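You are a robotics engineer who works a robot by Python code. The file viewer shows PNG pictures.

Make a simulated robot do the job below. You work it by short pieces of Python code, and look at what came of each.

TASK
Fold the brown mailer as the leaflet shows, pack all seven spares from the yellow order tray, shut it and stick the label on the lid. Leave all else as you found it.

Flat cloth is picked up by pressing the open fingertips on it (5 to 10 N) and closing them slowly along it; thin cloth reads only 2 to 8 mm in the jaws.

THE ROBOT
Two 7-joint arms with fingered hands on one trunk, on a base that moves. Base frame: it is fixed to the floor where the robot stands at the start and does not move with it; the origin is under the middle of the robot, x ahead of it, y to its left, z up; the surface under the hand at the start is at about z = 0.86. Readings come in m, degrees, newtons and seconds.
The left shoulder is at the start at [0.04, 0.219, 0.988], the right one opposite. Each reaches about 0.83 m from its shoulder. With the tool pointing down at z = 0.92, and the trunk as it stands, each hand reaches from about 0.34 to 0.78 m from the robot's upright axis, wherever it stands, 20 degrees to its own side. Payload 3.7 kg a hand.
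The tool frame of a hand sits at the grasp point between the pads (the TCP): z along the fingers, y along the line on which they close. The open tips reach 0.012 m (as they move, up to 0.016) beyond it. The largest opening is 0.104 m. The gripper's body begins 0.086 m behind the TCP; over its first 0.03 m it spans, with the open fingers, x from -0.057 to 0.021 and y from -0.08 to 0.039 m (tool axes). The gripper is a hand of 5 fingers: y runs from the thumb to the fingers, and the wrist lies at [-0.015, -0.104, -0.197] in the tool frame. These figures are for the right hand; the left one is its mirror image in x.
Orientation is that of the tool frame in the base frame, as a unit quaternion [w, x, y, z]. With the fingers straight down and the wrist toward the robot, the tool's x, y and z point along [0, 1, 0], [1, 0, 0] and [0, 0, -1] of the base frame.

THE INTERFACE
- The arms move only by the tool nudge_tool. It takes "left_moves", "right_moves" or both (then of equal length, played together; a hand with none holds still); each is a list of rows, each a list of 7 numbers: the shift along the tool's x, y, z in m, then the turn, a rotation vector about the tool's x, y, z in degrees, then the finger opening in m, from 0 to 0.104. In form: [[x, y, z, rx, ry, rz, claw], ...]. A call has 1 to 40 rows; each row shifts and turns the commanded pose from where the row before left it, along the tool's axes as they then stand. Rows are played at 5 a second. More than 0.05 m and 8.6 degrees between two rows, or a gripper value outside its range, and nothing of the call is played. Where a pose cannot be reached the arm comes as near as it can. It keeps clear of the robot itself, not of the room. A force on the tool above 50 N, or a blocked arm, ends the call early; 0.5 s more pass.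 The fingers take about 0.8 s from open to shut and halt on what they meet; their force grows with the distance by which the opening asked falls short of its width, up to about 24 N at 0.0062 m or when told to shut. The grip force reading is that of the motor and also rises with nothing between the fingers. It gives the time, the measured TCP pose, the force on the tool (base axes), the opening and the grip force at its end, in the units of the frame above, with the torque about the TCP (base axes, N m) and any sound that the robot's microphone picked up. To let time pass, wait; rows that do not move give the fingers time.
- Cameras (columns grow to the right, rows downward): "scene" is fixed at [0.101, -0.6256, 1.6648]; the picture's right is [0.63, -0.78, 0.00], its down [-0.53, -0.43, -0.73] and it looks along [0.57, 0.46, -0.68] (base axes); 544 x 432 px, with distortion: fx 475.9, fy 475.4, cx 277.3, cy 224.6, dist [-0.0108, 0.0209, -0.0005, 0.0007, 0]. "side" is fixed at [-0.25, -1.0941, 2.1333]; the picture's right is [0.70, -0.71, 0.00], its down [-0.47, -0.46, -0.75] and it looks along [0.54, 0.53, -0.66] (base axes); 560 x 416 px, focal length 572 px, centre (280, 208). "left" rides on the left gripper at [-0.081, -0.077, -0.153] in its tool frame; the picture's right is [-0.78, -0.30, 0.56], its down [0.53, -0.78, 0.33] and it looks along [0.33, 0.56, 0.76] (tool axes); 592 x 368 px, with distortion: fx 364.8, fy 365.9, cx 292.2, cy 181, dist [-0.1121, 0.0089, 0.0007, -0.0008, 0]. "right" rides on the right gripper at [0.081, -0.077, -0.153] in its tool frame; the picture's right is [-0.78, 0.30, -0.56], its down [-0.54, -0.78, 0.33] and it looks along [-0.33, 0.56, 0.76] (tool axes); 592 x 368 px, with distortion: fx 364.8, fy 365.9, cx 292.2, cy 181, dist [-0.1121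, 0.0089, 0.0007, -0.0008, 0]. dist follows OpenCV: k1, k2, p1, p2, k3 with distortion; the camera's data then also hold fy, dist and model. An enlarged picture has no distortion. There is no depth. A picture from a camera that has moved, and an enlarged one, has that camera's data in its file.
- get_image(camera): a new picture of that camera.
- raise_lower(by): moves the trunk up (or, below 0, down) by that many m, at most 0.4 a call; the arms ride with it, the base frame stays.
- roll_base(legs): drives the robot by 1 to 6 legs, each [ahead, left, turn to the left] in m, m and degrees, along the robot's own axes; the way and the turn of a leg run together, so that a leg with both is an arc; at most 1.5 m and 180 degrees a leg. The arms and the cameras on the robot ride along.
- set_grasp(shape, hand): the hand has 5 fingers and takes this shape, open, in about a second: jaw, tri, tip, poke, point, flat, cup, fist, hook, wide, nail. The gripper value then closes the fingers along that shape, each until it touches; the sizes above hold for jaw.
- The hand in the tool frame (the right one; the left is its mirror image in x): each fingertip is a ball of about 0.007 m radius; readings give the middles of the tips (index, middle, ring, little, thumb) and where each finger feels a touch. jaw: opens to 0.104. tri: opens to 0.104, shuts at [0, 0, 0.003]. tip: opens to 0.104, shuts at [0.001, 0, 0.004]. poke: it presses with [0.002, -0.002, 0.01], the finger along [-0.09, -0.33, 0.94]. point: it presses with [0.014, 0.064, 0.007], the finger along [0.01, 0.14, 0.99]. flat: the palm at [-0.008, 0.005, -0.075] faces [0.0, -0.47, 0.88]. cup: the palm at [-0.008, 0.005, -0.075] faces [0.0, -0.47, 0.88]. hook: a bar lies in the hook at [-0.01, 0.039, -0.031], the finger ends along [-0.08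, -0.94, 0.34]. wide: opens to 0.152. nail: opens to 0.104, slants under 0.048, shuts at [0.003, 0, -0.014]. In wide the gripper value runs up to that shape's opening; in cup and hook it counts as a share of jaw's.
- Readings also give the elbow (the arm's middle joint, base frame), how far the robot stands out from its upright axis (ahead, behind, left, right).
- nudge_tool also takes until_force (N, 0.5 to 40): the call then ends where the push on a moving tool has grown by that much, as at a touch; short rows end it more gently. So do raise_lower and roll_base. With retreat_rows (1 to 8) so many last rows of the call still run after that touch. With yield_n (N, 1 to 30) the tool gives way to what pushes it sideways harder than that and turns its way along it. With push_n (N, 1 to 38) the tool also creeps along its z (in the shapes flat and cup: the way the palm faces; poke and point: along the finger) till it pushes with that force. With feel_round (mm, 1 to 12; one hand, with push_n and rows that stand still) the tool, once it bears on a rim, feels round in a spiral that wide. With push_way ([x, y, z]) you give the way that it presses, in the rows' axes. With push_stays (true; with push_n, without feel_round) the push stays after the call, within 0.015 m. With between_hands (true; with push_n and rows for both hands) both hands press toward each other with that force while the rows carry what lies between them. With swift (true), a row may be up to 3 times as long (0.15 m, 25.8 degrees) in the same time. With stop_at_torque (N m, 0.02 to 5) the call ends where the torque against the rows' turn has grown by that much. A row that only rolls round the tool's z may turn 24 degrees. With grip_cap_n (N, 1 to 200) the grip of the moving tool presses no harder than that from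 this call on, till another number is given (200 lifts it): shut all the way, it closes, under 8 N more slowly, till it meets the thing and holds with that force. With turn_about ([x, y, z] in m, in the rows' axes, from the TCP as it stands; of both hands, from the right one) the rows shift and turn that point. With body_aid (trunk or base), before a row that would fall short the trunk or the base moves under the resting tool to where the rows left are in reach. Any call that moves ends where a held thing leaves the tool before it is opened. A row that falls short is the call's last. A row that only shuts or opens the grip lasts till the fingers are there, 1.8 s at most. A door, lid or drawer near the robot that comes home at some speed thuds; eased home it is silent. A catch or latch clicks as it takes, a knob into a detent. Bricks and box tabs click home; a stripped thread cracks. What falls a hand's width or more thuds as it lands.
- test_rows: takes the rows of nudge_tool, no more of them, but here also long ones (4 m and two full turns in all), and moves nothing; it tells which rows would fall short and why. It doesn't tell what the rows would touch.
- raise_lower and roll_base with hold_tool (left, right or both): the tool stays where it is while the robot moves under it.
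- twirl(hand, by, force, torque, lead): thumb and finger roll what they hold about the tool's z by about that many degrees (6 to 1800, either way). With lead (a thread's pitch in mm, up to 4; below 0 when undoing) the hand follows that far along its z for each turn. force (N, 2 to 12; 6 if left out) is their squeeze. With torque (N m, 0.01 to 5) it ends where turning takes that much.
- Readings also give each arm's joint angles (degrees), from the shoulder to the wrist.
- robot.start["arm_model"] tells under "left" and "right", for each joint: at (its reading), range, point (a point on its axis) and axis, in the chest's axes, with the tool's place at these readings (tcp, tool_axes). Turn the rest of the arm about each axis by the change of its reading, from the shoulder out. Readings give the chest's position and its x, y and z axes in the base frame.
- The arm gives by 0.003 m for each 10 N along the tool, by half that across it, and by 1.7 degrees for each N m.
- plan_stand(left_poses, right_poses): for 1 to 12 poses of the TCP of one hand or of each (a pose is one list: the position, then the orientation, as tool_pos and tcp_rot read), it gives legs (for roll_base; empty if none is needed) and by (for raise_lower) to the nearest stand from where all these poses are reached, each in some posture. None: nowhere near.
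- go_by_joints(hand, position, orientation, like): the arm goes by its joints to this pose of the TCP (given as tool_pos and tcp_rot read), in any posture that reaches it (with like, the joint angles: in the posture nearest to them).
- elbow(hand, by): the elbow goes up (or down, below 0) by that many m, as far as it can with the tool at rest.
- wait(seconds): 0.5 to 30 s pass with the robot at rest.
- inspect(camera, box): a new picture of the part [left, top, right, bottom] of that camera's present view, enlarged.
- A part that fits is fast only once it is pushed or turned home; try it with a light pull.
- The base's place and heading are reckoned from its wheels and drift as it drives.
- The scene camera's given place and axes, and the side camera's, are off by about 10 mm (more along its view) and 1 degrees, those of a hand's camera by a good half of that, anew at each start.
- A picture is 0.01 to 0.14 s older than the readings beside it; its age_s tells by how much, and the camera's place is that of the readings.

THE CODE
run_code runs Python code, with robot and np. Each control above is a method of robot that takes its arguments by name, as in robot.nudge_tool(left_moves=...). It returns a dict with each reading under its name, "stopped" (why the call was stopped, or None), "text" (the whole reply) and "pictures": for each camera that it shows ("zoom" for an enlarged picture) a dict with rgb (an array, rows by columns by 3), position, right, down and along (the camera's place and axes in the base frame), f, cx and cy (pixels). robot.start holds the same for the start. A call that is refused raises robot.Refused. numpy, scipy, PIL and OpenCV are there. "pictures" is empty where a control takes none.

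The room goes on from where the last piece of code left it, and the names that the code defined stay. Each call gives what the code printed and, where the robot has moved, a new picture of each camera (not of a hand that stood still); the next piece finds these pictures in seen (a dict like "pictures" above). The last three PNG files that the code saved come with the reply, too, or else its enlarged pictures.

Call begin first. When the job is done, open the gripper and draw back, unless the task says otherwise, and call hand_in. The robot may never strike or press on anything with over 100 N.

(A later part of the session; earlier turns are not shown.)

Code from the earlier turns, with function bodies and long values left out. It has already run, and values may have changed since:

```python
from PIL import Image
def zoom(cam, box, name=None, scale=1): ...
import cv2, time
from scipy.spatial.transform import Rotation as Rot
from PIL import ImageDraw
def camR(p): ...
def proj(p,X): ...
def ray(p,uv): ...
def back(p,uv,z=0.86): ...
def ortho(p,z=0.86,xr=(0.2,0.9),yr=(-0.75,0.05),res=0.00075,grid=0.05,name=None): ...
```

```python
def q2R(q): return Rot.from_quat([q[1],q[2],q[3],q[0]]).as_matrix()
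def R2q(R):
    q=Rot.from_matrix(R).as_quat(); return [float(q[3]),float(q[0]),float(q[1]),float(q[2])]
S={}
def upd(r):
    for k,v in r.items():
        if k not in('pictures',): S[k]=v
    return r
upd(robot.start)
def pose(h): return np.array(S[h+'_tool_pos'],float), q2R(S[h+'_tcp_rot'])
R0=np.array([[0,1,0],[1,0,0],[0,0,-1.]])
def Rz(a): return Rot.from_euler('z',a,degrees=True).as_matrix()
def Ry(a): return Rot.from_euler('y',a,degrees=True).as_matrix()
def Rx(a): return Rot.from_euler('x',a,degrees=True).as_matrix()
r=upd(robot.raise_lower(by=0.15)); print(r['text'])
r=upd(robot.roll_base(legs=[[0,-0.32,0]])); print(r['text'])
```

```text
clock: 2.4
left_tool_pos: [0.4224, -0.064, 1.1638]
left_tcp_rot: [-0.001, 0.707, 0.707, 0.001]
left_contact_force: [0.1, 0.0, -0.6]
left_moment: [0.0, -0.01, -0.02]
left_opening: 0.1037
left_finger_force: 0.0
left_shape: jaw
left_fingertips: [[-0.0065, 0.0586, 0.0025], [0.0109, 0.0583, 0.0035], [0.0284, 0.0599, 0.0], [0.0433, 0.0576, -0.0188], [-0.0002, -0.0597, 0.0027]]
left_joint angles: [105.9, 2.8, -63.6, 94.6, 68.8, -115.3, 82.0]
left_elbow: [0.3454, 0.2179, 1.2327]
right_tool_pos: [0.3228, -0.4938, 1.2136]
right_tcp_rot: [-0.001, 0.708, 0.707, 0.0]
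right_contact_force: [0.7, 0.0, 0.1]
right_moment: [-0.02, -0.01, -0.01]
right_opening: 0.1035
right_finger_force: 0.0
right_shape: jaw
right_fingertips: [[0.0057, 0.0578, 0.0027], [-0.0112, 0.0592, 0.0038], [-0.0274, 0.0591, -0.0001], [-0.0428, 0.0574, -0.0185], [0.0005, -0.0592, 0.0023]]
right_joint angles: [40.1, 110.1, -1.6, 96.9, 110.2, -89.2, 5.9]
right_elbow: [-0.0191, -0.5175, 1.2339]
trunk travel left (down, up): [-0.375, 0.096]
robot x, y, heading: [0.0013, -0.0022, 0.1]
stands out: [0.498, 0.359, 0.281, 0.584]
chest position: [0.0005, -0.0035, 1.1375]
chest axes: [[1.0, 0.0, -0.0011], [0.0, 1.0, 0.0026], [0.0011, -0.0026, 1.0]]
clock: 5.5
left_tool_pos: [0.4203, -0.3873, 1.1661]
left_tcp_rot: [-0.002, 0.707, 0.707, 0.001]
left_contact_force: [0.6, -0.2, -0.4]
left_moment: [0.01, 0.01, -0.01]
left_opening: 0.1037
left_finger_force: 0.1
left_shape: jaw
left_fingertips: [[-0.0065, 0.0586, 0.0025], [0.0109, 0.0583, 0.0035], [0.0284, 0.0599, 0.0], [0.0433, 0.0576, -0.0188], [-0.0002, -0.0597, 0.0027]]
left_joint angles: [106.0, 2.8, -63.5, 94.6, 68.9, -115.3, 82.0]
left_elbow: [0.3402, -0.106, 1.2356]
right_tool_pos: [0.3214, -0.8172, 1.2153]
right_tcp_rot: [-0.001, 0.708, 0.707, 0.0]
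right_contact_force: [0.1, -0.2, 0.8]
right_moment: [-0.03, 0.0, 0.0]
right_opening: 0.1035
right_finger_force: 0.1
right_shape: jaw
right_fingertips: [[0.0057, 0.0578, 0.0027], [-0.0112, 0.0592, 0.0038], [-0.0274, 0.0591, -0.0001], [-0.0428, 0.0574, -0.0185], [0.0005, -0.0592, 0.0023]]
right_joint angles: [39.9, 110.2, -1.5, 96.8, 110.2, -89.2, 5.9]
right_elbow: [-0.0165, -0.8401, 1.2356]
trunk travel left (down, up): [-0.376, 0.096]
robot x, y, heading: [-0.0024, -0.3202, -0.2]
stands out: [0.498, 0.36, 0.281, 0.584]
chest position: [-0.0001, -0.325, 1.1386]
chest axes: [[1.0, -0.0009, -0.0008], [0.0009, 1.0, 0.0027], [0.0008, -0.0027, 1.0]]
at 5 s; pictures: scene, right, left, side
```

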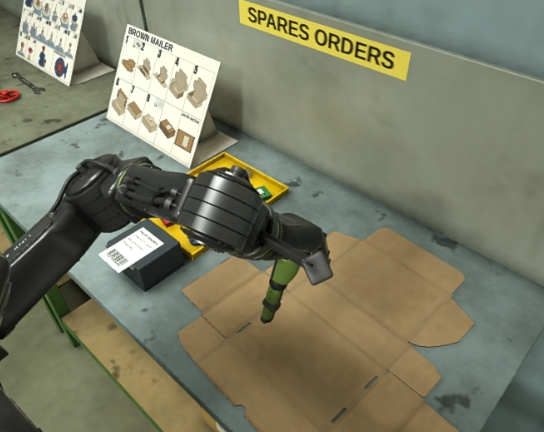

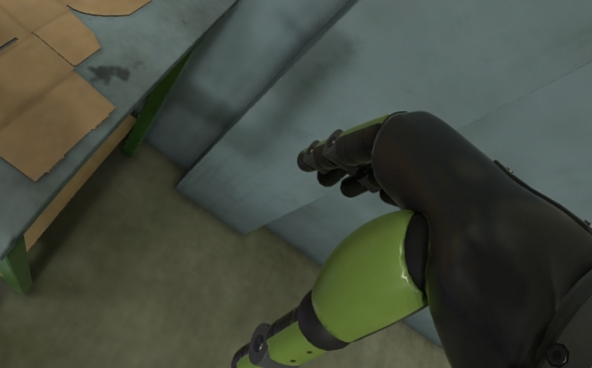

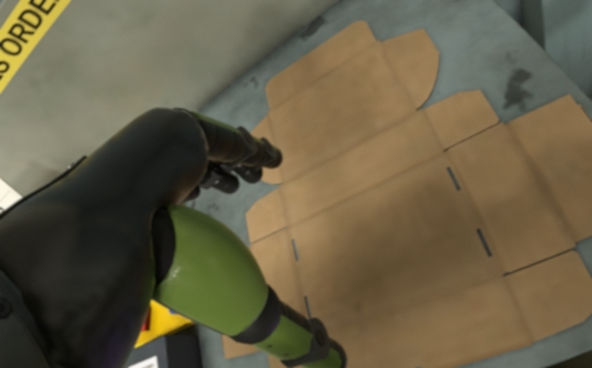

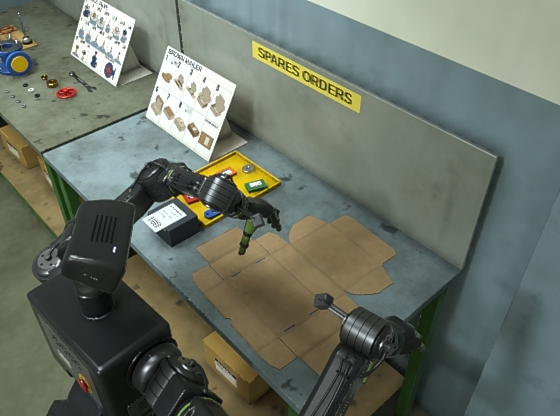

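```python
OP={'left':0.104,'right':0.104}
def mkrows(h,wps,step=0.03,ang=7.0,start=None,n=None):
    p,R=pose(h) if start is None else start
    o=OP[h]; rows=[]
    for i,w in enumerate(wps):
        p1=np.array(w[0],float) if w[0] is not None else p
        R1=w[1] if len(w)>1 and w[1] is not None else R
        o1=w[2] if len(w)>2 and w[2] is not None else o
        rv=Rot.from_matrix(R.T@R1).as_rotvec()
        k=max(1,int(np.ceil(np.linalg.norm(p1-p)/step-1e-6)),int(np.ceil(np.degrees(np.linalg.norm(rv))/ang-1e-6)))
        if n is not None: k=n[i]
        pa,Ra=p,R
        for j in range(1,k+1):
            pb=p+(p1-p)*j/k; Rb=R@Rot.from_rotvec(rv*j/k).as_matrix()
            rows.append([float(x) for x in list(Ra.T@(pb-pa))+list(np.degrees(rv/k))+[o+(o1-o)*j/k]])
            pa,Ra=pb,Rb
        p,R,o=p1,R1,o1
    return rows
def brief(r=None,hs=('left','right')):
    for h in hs:
        print(' ',h,'p',np.array(S[h+'_tool_pos']),'F',np.array(S[h+'_contact_force']),'M',np.array(S[h+'_moment']),'op',S[h+'_opening'],'gf',S[h+'_finger_force'],'q',np.array(S[h+'_joint angles']).round(0))
KNOWN=('clock','left_','right_','trunk travel','robot x','stands out','chest ')
def extra(r):
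    for l in r['text'].split('\n'):
        if not l.startswith(KNOWN) or 'touch' in l: print('   >',l)
LAST={}
def play(L=None,Rr=None,quiet=False,**kw):
    n=max(len(L or []),len(Rr or []))
    if L is not None: L=L+[[0,0,0,0,0,0,L[-1][6]]]*(n-len(L))
    if Rr is not None: Rr=Rr+[[0,0,0,0,0,0,Rr[-1][6]]]*(n-len(Rr))
    for i in range(0,n,40):
        a=dict(kw)
        if L is not None: a['left_moves']=L[i:i+40]; OP['left']=a['left_moves'][-1][6]
        if Rr is not None: a['right_moves']=Rr[i:i+40]; OP['right']=a['right_moves'][-1][6]
        r=upd(robot.nudge_tool(**a)); LAST['r']=r
        extra(r)
        if r['stopped']: print('STOPPED',r['stopped']); break
    if not quiet: brief(hs=[h for h,x in(('left',L),('right',Rr)) if x is not None])
    return r
def go(h,*wps,step=0.03,ang=7.0,quiet=False,**kw):
    rows=mkrows(h,wps,step,ang)
    r=play(rows if h=='left' else None, rows if h=='right' else None,quiet=quiet,**kw)
    return r
def go2(wl,wr,step=0.03,ang=7.0,quiet=False,**kw):
    return play(mkrows('left',wl,step,ang),mkrows('right',wr,step,ang),quiet=quiet,**kw)
def test(h,*wps):
    rows=mkrows(h,wps,0.05,8.5)
    if len(rows)>40: rows=mkrows(h,wps,0.2,30)
    r=robot.test_rows(**{h+'_moves':rows}); print(r['text'])
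CAL=[]
def snap(cam):
    r=robot.get_image(camera=cam); p=dict(r['pictures'][cam]); p['cam']=cam
    if cam in('left','right'): p['tool']=pose(cam)
    return p
CAL.append(snap('left')); CAL.append(snap('scene')); CAL.append(snap('side'))
test('left',([0.42,-0.10,1.12],R0))
test('right',([0.42,-0.56,1.15],R0))
r=go2([([0.42,-0.10,1.12],R0)],[([0.42,-0.56,1.15],R0)])
print(r.keys(), r['pictures'].keys())
CAL.append(snap('left')); CAL.append(snap('right'))
```

```text
every row is in reach
left fingertips at the last pose, as now bent (base frame): [[0.477, -0.104, 1.116], [0.478, -0.087, 1.115], [0.479, -0.07, 1.119], [0.476, -0.055, 1.138], [0.36, -0.098, 1.117]]
every row is in reach
right fingertips at the last pose, as now bent (base frame): [[0.477, -0.552, 1.148], [0.478, -0.569, 1.147], [0.478, -0.586, 1.151], [0.476, -0.601, 1.17], [0.36, -0.558, 1.149]]
   > left joints allow a turn about the tool's z of: [200.0, -140.0]
   > right joints allow a turn about the tool's z of: [80.0, -150.0]
  left p [ 0.4197 -0.098   1.1197] F [-0.1 -0.3  0.4] M [-0.01 -0.01 -0.02] op 0.1037 gf 0.1 q [109.  60. -73. 122.  83. -96.  61.]
  right p [ 0.4193 -0.5582  1.1483] F [-0.2 -0.3  0.2] M [ 0.03  0.   -0.03] op 0.1037 gf 0.1 q [ -7. 136.  31. 118. 110. -57.  52.]
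dict_keys(['stopped', 'text', 'clock', 'left_tool_pos', 'left_tcp_rot', 'left_contact_force', 'left_moment', 'left_opening', 'left_finger_force', 'left_shape', 'left_fingertips', 'left_joint angles', 'left_elbow', 'right_tool_pos', 'right_tcp_rot', 'right_contact_force', 'right_moment', 'right_opening', 'right_finger_force', 'right_shape', 'right_fingertips', 'right_joint angles', 'right_elbow', "left joints allow a turn about the tool's z of", "right joints allow a turn about the tool's z of", 'trunk travel left (down, up)', 'robot x, y, heading', 'stands out', 'chest position', 'chest axes', 'pictures']) dict_keys([])
at 9 s; pictures: scene, right, left, side
```

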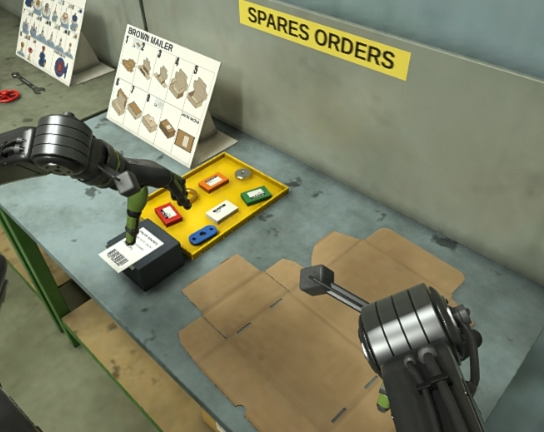

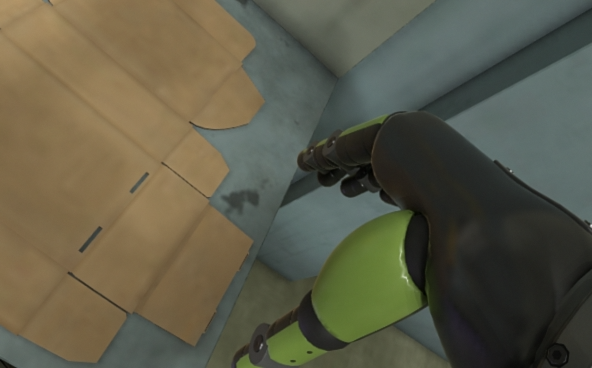

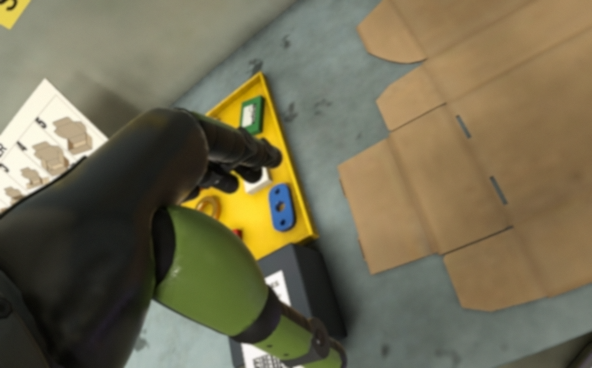

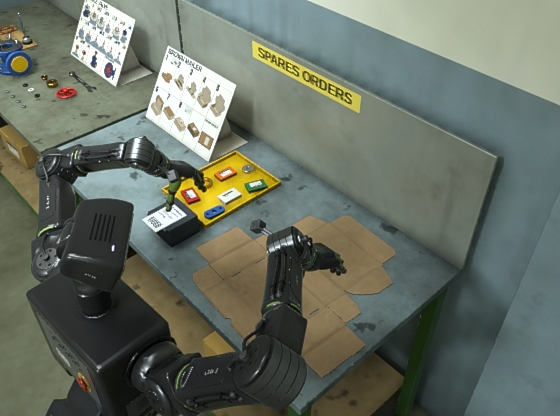

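```python
KNOWN=KNOWN+('left joints allow','right joints allow')
def T(yaw=0,pitch=0,roll=0):
    # yaw about base z; pitch>0: fingers tilt forward; roll about base x
    return Rz(yaw)@Ry(-pitch)@Rx(roll)@R0
seq=[(([0.50,-0.16,1.02],T(-35)),([0.50,-0.56,1.02],T(35))),
     (([0.58,-0.14,0.98],T(-70)),([0.56,-0.58,0.98],T(70))),
     (([0.44,-0.20,0.98],T(0,20)),([0.42,-0.50,0.98],T(0,20))),
     (([0.60,-0.22,1.05],T(10,0)),([0.60,-0.50,1.05],T(-10,0)))]
for a,b in seq:
    r=go2([a],[b])
    if r['stopped']: break
    CAL.append(snap('left')); CAL.append(snap('right'))
def sheet(ps,name,cols=2):
    ims=[Image.fromarray(p['rgb']) if isinstance(p,dict) else p for p in ps]
    w=max(i.width for i in ims);h=max(i.height for i in ims)
    o=Image.new('RGB',(w*cols,h*((len(ims)+cols-1)//cols)))
    for k,i in enumerate(ims): o.paste(i,((k%cols)*w,(k//cols)*h))
    o.save(name)
sheet(CAL[5:],'a.png')
```

```text
left p [ 0.5006 -0.1614  1.022 ] F [-0.1  0.   0.7] M [-0.03  0.    0.  ] op 0.1034 gf 0.0 q [ 92.  53. -78. 108.  82. -68.  22.]
  right p [ 0.4988 -0.5611  1.0246] F [-0.2 -0.3  0.3] M [-0.01 -0.01 -0.03] op 0.1037 gf 0.2 q [-40. 127.  39. 105. 114. -40.   2.]
  left p [ 0.5775 -0.1381  0.9779] F [-0.6  0.1 -0.5] M [ 0.01  0.02 -0.01] op 0.1034 gf 0.0 q [ 86.  40. -74.  71. 106. -73. -42.]
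  right p [ 0.5631 -0.5781  0.9783] F [-0.2 -0.5  0.2] M [-0.01 -0.01 -0.01] op 0.1037 gf 0.1 q [-67. 134.  57.  71. 144. -60. -64.]
   > right hand out of reach, approached as far as the arm can: row 6 (row 6: joint 2 at its end (1 is at the shoulder); short by 0.006 m and 2.0 degrees)
  left p [ 0.5044 -0.1732  0.9818] F [-0.3 -0.5  0.3] M [-0.02  0.02 -0.04] op 0.1034 gf 0.1 q [ 86.  57. -80. 118.  62. -56.  35.]
  right p [ 0.4884 -0.5376  0.9797] F [ 0.8 -0.4  0.3] M [ 0.   -0.01  0.01] op 0.1037 gf 0.0 q [-29. 146.   7. 119. 129.   3.  -5.]
   > right hand out of reach, approached as far as the arm can: row 1 (row 1: joint 2, 5 at its end (1 is at the shoulder); short by 0.011 m and 4.0 degrees)
  left p [ 0.5184 -0.1778  0.9911] F [0.5 0.6 0.4] M [-0.02 -0.02  0.03] op 0.1034 gf 0.0 q [ 87.  53. -80. 116.  60. -62.  42.]
  right p [ 0.4971 -0.5374  0.9841] F [-0.3 -0.2 -0.1] M [ 0.03  0.04 -0.02] op 0.1037 gf 0.0 q [-30. 147.   9. 117. 165.   3. -38.]
at 15 s; pictures: scene, right, left, side, a.png
```

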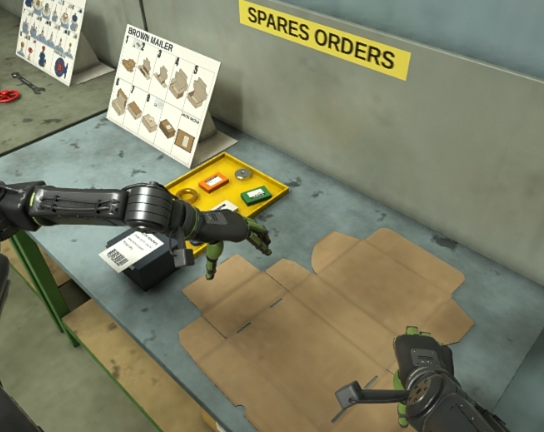

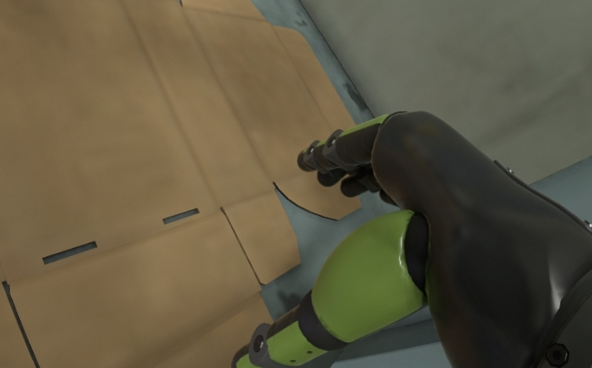

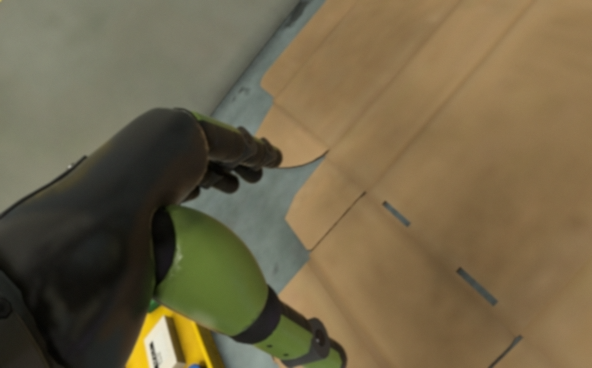

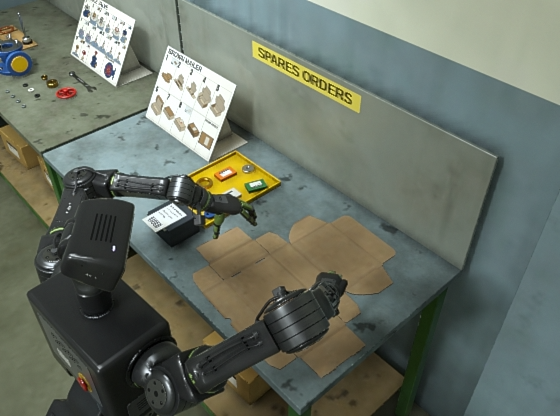

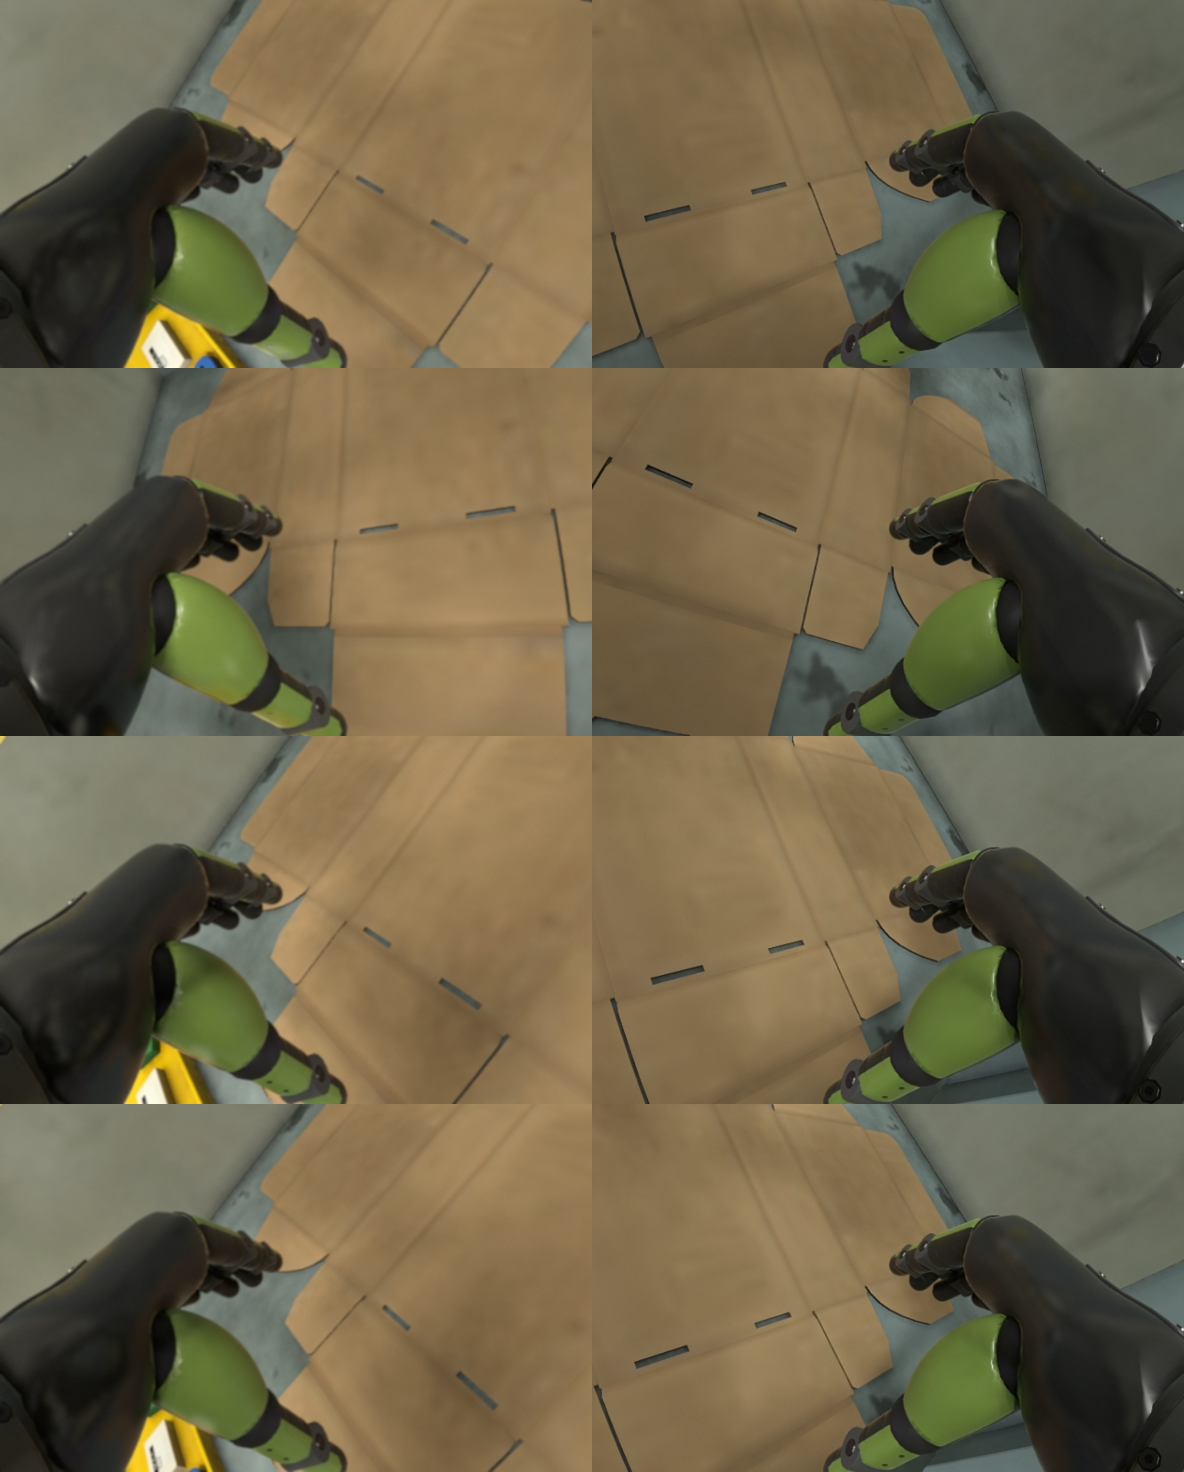

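```python
from scipy.optimize import least_squares
AM=robot.start['arm_model']
def fk(h,q,chest=None):
    m=AM[h]; R=np.eye(3); t=np.zeros(3); pts=[]
    for i in range(7):
        a=np.array(m['axis'][i]); a=a/np.linalg.norm(a); p=np.array(m['point'][i])
        pts.append(R@p+t)
        Ri=Rot.from_rotvec(a*np.radians(q[i]-m['at'][i])).as_matrix()
        t=t+R@(p-Ri@p); R=R@Ri
    p=R@np.array(m['tcp'])+t; Rt=R@np.array(m['tool_axes']).T
    cp=np.array(S['chest position']) if chest is None else np.array(chest); cR=np.array(S['chest axes']).T
    return cR@p+cp, cR@Rt, np.array(pts)@cR.T+cp
for h in('left','right'):
    p,R,pts=fk(h,S[h+'_joint angles']); print(p,pose(h)[0],np.degrees(Rot.from_matrix(R.T@pose(h)[1]).magnitude()),pts[3],S[h+'_elbow'])
RNG=np.array(AM['left']['range'],float)
def ik(h,p,R,q0,chest=None,w=1e-4,margin=3):
    q0=np.clip(np.array(q0,float),RNG[:,0]+margin+.1,RNG[:,1]-margin-.1)
    def f(q):
        pp,RR,_=fk(h,q,chest)
        return np.r_[pp-p,0.2*Rot.from_matrix(RR.T@R).as_rotvec(),w*0.1*(q-q0)]
    s=least_squares(f,q0,bounds=(RNG[:,0]+margin,RNG[:,1]-margin))
    return s.x,np.linalg.norm(s.fun[:6])
for q0 in([60,40,-50,100,60,-50,20],[60,40,50,100,-60,-50,-20],[60,40,50,100,60,50,20],[60,40,-50,100,60,50,20]):
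    for h,y in(('left',-0.14),('right',-0.51)):
        q,e=ik(h,np.array([0.5,y,1.0]),T(0),q0); print(h,q.round(0),round(e,4),fk(h,q)[2][3])
```

```text
[ 0.5171 -0.1759  0.9899] [ 0.5184 -0.1778  0.9911] 0.07859299396040718 [0.2475 0.1401 1.1281] [0.2442, 0.1358, 1.1283]
[ 0.4968 -0.5355  0.9838] [ 0.4971 -0.5374  0.9841] 0.26792633016212475 [ 0.1901 -0.71    1.3591] [0.1894, -0.7139, 1.36]
left [ 71.  44. -54. 115.  53. -97.  56.] 0.0 [0.2702 0.1084 1.0708]
right [ 71.  46. -54. 115.  54. -96.  55.] 0.0 [ 0.263  -0.7553  1.0727]
left [  55.   30.  -31.  115.   38. -112.   41.] 0.0 [0.2797 0.0487 0.9909]
right [  54.   30.  -28.  115.   37. -112.   39.] 0.0 [ 0.2747 -0.6907  0.9873]
left [ 42. -20.   8. 117. 157. 112. 162.] 0.0238 [ 0.2544 -0.207   0.9277]
right [ 43. -20.  10. 117. 157. 112. 160.] 0.0235 [ 0.2565 -0.4343  0.9302]
left [ 91.  50. -79. 115.  62. -84.  64.] 0.0 [0.2594 0.1293 1.1429]
right [ 90.  51. -78. 115.  62. -84.  63.] 0.0 [ 0.2522 -0.775   1.1417]
at 15 s; pictures: none, as the robot has not moved
```

```python
go2([([0.52,-0.14,1.10],None)],[([0.52,-0.56,1.12],None)])
q,e=ik('right',np.array([0.52,-0.55,1.12]),T(0,15),[80,48,-66,115,58,-90,60]); print(q,e)
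def gj(h,p,R,like=None):
    a=dict(hand=h,position=[float(x) for x in p],orientation=R2q(R))
    if like is not None: a['like']=[float(x) for x in like]
    r=upd(robot.go_by_joints(**a)); extra(r); brief(hs=[h]); return r
r=gj('right',[0.52,-0.55,1.12],T(0,15),q)
```

```text
left p [ 0.5184 -0.1434  1.0977] F [ 0.7 -0.3  0.4] M [-0.01 -0.01  0.02] op 0.1034 gf 0.2 q [ 98.  55. -73. 110.  77. -71.  31.]
  right p [ 0.5172 -0.558   1.12  ] F [-0.9 -0.4 -0.6] M [ 0.01 -0.01  0.  ] op 0.1037 gf 0.0 q [-20. 138.  21. 104. 138. -28. -10.]
[ 88.7056  54.7394 -58.6881 115.8073  58.3245 -88.565   53.1781] 4.003005582660147e-07
  right p [ 0.5206 -0.549   1.1206] F [0.  0.5 0.6] M [0.02 0.03 0.01] op 0.1037 gf 0.2 q [ 87.  54. -57. 116.  58. -90.  53.]
at 21 s; pictures: scene, right, left, side
```

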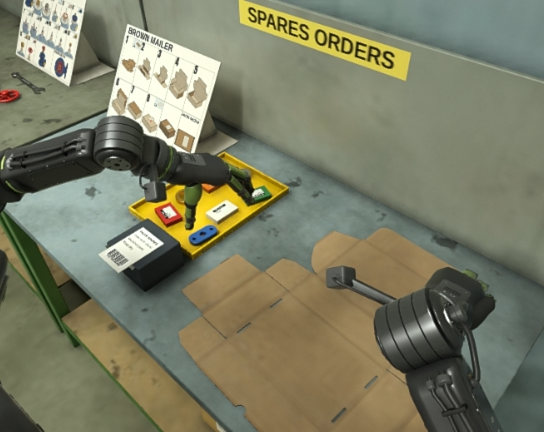

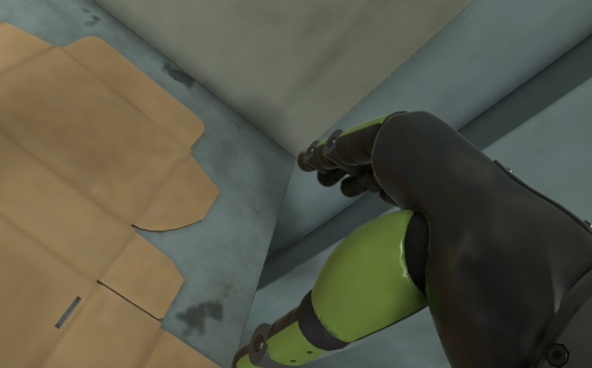

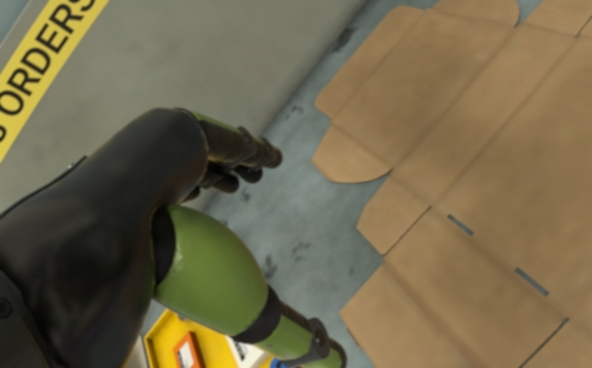

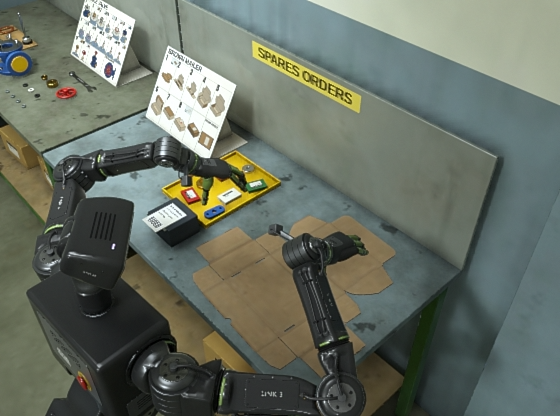

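```python
CAL.append(snap('left')); CAL.append(snap('right'))
go2([([0.45,-0.02,1.12],T(0,10))],[([0.45,-0.40,1.12],T(0,0))],quiet=True); CAL.append(snap('right')); CAL.append(snap('left'))
go('right',([0.58,-0.36,1.15],T(0,0)),quiet=True); CAL.append(snap('right'))
go('right',([0.50,-0.36,1.10],T(50,0)),quiet=True); CAL.append(snap('right'))
go2([([0.45,-0.29,1.12],T(0,0))],[([0.45,-0.72,1.10],T(0,10))],quiet=True); CAL.append(snap('left'))
go('left',([0.58,-0.31,1.15],T(0,0)),quiet=True); CAL.append(snap('left'))
go('left',([0.50,-0.31,1.10],T(-50,0)),quiet=True); CAL.append(snap('left'))
go2([([0.42,0.10,1.15],T(0,10))],[([0.42,-0.80,1.10],T(0,10))]); 
for c,b in(('scene',[90,140,490,432]),('side',[130,140,410,390])):
    p=zoom(c,b); p=dict(p); p['cam']=c; CAL.append(p)
print(len(CAL))
sheet(CAL[15:22],'a.png')
print({k:v for k,v in CAL[-1].items() if k!='rgb'})
```

```text
left p [0.4231 0.1013 1.1498] F [-1.2 -0.4  0.2] M [0.02 0.03 0.  ] op 0.1034 gf 0.1 q [ 96.  87. -57. 110.  86. -83.  23.]
  right p [ 0.4208 -0.7997  1.1   ] F [-0.8 -0.2 -0.5] M [-0.01 -0.01  0.  ] op 0.1037 gf 0.0 q [ 87.  96. -60. 108.  88. -69.  13.]
24
{'position': array([-0.25  , -1.0941,  2.1333]), 'right': array([ 0.7031, -0.7111,  0.    ]), 'down': array([-0.4682, -0.4629, -0.7526]), 'along': array([ 0.5352,  0.5291, -0.6584]), 'f': 950.9, 'cx': 296.6, 'cy': 113.2, 'age_s': 0.084, 'cam': 'side'}
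at 39 s; pictures: scene, right, left, side, a.png
```

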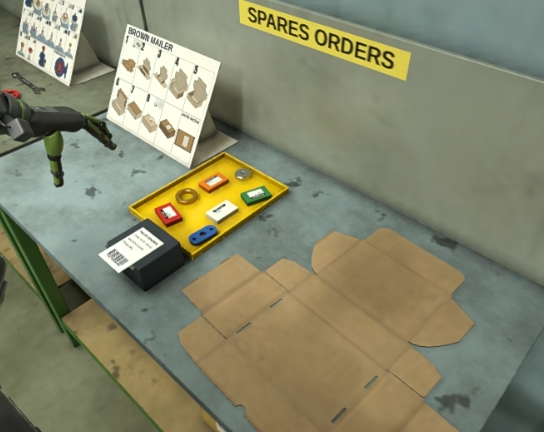

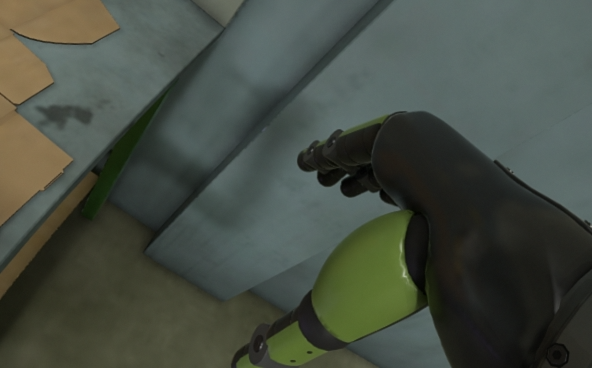

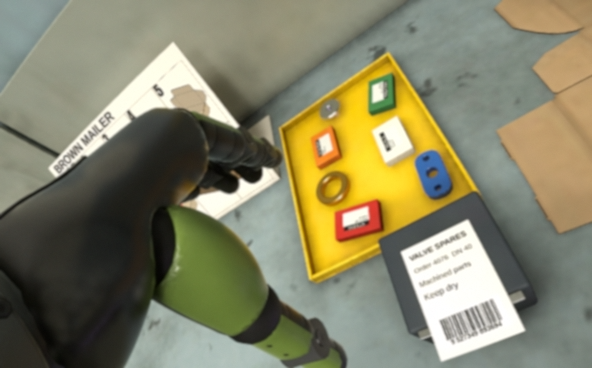

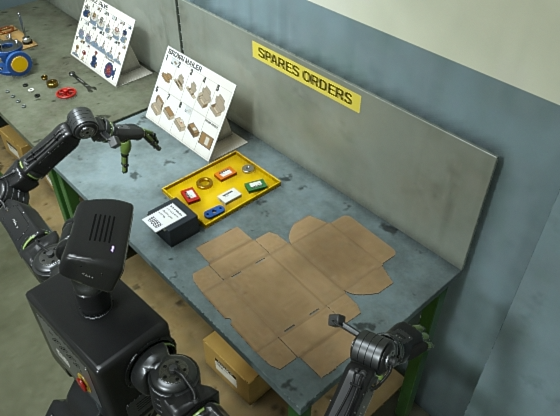

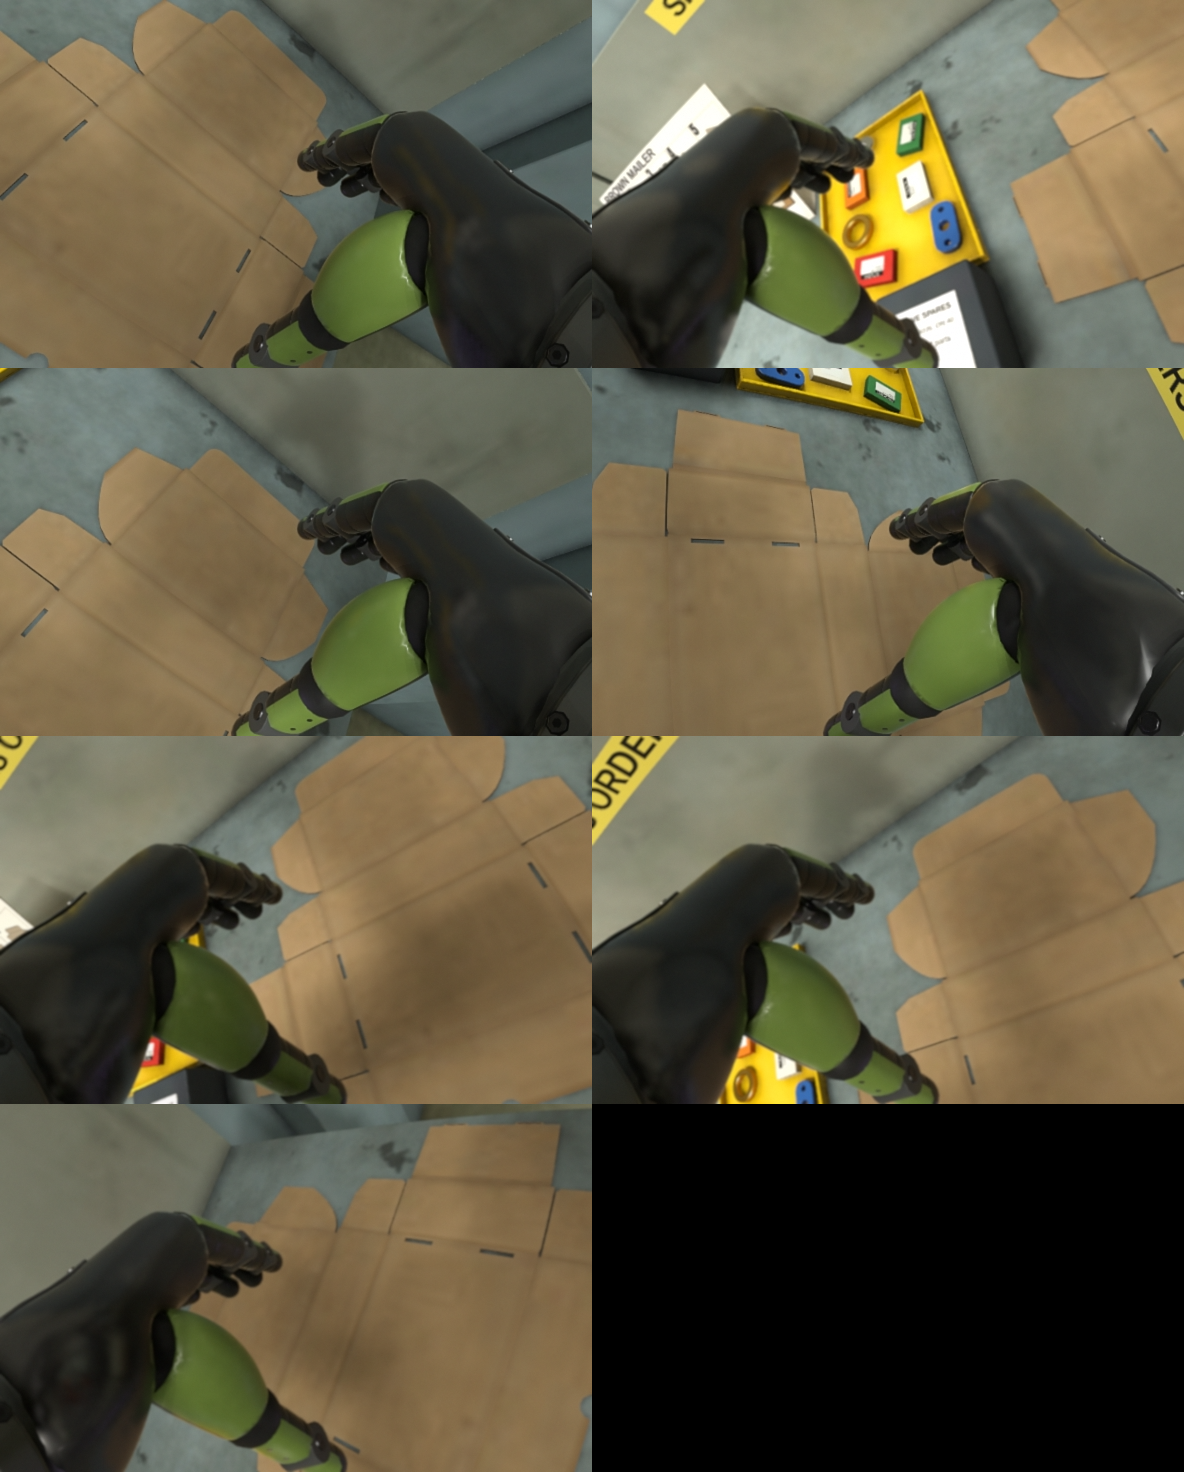

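```python
def patch(p,c,half,res=0.0005,z=0.861):
    g=np.arange(-half,half+1e-9,res)
    X,Y=np.meshgrid(c[0]-g,c[1]-g,indexing='ij')
    uv=proj(p,np.stack([X,Y,np.full_like(X,z)],-1)).astype(np.float32)
    rgb=p['rgb'].astype(np.float32); ch=(rgb[...,0]-rgb[...,2])/(rgb.sum(-1)+30)
    m=np.ones(ch.shape,np.float32)
    if p['cam'] in('left','right'):
        poly=np.array([[290,150],[330,120],[400,102],[440,108],[592,210],[592,368],[225,368],[240,325],[305,280],[320,240],[350,210],[310,192],[292,172]])
        if p['cam']=='left': poly[:,0]=584-poly[:,0]; poly[poly[:,0]<0,0]=0
        cv2.fillPoly(m,[poly.astype(np.int32)],0)
    return cv2.remap(ch,uv[...,0],uv[...,1],cv2.INTER_LINEAR),cv2.remap(m,uv[...,0],uv[...,1],cv2.INTER_NEAREST,borderValue=0)
ref=CAL[-1]
c0=np.array([0.62,-0.30]); im,_=patch(ref,c0,0.36,0.001)
fp=cv2.goodFeaturesToTrack(cv2.GaussianBlur(im,(0,0),1.5),80,0.03,14,blockSize=9).reshape(-1,2)
F=np.array([[c0[0]+0.36-r*0.001,c0[1]+0.36-c*0.001] for c,r in fp]); F=F[(F[:,1]<-0.005)&(F[:,0]>0.325)&(F[:,1]>-0.63)]
print(len(F))
OBS=[]
for i,p in enumerate(CAL):
    if i in(1,2): continue
    off={'side':(0,0),'scene':(0.012,-0.037),'left':(-0.005,-0.03),'right':(-0.005,-0.03)}[p['cam']]
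    for j,f in enumerate(F):
        t,_=patch(ref,f,0.014); c=f+off
        s,m=patch(p,c,0.014+0.022)
        res=cv2.matchTemplate(s,t,cv2.TM_CCOEFF_NORMED); _,mx,_,loc=cv2.minMaxLoc(res)
        if mx<0.85 or m[loc[1]:loc[1]+t.shape[0],loc[0]:loc[0]+t.shape[1]].min()<1: continue
        if min(loc)==0 or max(loc)>=res.shape[0]-1: continue
        X=np.array([c[0]+0.022-loc[1]*0.0005,c[1]+0.022-loc[0]*0.0005,0.861])
        OBS.append((i,j,proj(p,X)))
print(len(OBS),np.bincount([o[0] for o in OBS]))
CN=['left','right','scene','side']
CP={c:np.zeros(6) for c in CN}
def corr(p,cam=None,par=None):
    cam=cam or p['cam']; d=CP[cam] if par is None else par
    R=camR(p).T; R2=R@Rot.from_rotvec(d[3:]).as_matrix()
    q=dict(p); q['position']=np.array(p['position'])+R@d[:3]; q['right'],q['down'],q['along']=R2.T; q['cam']=cam
    return q
cnt=np.bincount([o[1] for o in OBS],minlength=len(F)); OBS=[o for o in OBS if cnt[o[1]]>=3]
byimg={}
for i,j,uv in OBS: byimg.setdefault(i,[]).append((j,uv))
X0=np.c_[F+[-0.005,-0.03],np.full(len(F),0.861)]
def resid(x):
    X=x[24:].reshape(-1,3); out=[]
    for i,l in byimg.items():
        p=CAL[i]; k=CN.index(p['cam']); q=corr(p,par=x[6*k:6*k+6])
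        out.append((proj(q,X[[a for a,b in l]])-np.array([b for a,b in l])).ravel())
    sig=np.r_[[.004]*3,[.008]*3,[.004]*3,[.008]*3,[.012]*3,[.02]*3,[.012]*3,[.02]*3]
    out.append(x[:24]/sig*0.7); out.append(((X-X0)/0.1).ravel())
    return np.concatenate(out)
s=least_squares(resid,np.r_[np.zeros(24),X0.ravel()],loss='soft_l1',f_scale=1.0,x_scale=0.01)
for k,c in enumerate(CN): CP[c]=s.x[6*k:6*k+6]; print(c,CP[c][:3],np.degrees(CP[c][3:]))
e=s.fun[:2*len(OBS)]; print('rms',np.sqrt(np.mean(e**2)),np.median(abs(e)))
X=s.x[24:].reshape(-1,3)
for j in np.lexsort((X[:,1],X[:,0].round(1))):
    if cnt[j]>=3: print(j,X[j],cnt[j])
```

```text
34
228 [11  0  0 12 10  6  7  6  7  6  6  8  6 10  7 12  9  7 11 12  8 10 23 34]
left [-0.0004  0.0009 -0.0081] [-0.0033  0.3041 -0.085 ]
right [ 0.0003  0.0005 -0.0063] [0.3609 0.602  0.0305]
scene [-0.0066  0.0112 -0.0045] [ 0.2932 -0.4061  0.0292]
side [ 0.0001  0.0018 -0.0122] [-0.4905  0.6976  0.2507]
rms 0.5343059288191242 0.29150826731117263
4 [ 0.391  -0.6286  0.8634] 3
2 [ 0.3897 -0.5463  0.8624] 4
25 [ 0.4258 -0.4668  0.863 ] 10
7 [ 0.4418 -0.1324  0.8643] 5
18 [ 0.3872 -0.1297  0.8644] 4
20 [ 0.5465 -0.4813  0.8627] 12
15 [ 0.5156 -0.478   0.8632] 12
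23 [ 0.4597 -0.4704  0.8631] 10
17 [ 0.5469 -0.2318  0.8623] 14
22 [ 0.4904 -0.224   0.8619] 11
27 [ 0.4575 -0.2217  0.8625] 10
10 [ 0.4633 -0.055   0.8644] 5
21 [ 0.6207 -0.5728  0.8623] 8
26 [ 0.579  -0.2352  0.862 ] 15
8 [ 0.6172 -0.1562  0.8627] 12
5 [ 0.6129 -0.0744  0.8655] 5
1 [ 0.6502 -0.4989  0.8627] 14
3 [ 0.682  -0.2425  0.8622] 12
28 [ 0.6709 -0.1655  0.8635] 11
9 [ 0.7724 -0.5729  0.8631] 7
30 [ 0.8086 -0.5148  0.8612] 8
31 [ 0.8463 -0.2771  0.8643] 14
14 [ 0.8176 -0.2037  0.8646] 8
at 39 s; pictures: none, as the robot has not moved
```

```python
B={'c':np.array([0.503,-0.351,0.86]),'yaw':-6.5}
def BR(): return Rz(B['yaw'])
def W(v,u,z): return B['c']+BR()@np.array([v,u,z])   # box frame: v away, u left, z above table
def toB(X): return BR().T@(np.array(X)-B['c'])
def orthoB(p,z=0.002,vr=(-0.2,0.45),ur=(-0.33,0.33),res=0.0006,grid=0.05,name=None):
    vs=np.arange(vr[1],vr[0],-res); us=np.arange(ur[1],ur[0],-res)
    V,U=np.meshgrid(vs,us,indexing='ij')
    P=np.stack([V,U,np.full_like(V,z)],-1)@BR().T+B['c']
    uv=proj(p,P).astype(np.float32)
    im=Image.fromarray(cv2.remap(np.ascontiguousarray(p['rgb']),uv[...,0],uv[...,1],cv2.INTER_CUBIC)); d=ImageDraw.Draw(im,'RGBA')
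    if grid:
        for x in np.arange(np.ceil(vr[0]/grid)*grid,vr[1],grid):
            r=(vr[1]-x)/res; d.line([(0,r),(im.width,r)],fill=(0,255,255,60)); d.text((2,r),'%.2f'%x,fill=(255,255,0,255))
        for y in np.arange(np.ceil(ur[0]/grid)*grid,ur[1],grid):
            c=(ur[1]-y)/res; d.line([(c,0),(c,im.height)],fill=(0,255,255,60)); d.text((c+2,2),'%.2f'%y,fill=(255,255,0,255))
    if name: im.save(name)
    return im
orthoB(corr(CAL[-1]),name='a.png'); orthoB(corr(CAL[15]),name='b.png'); orthoB(corr(CAL[-2]),name='c.png')
```

```text
at 39 s; pictures: a.png, b.png, c.png
```

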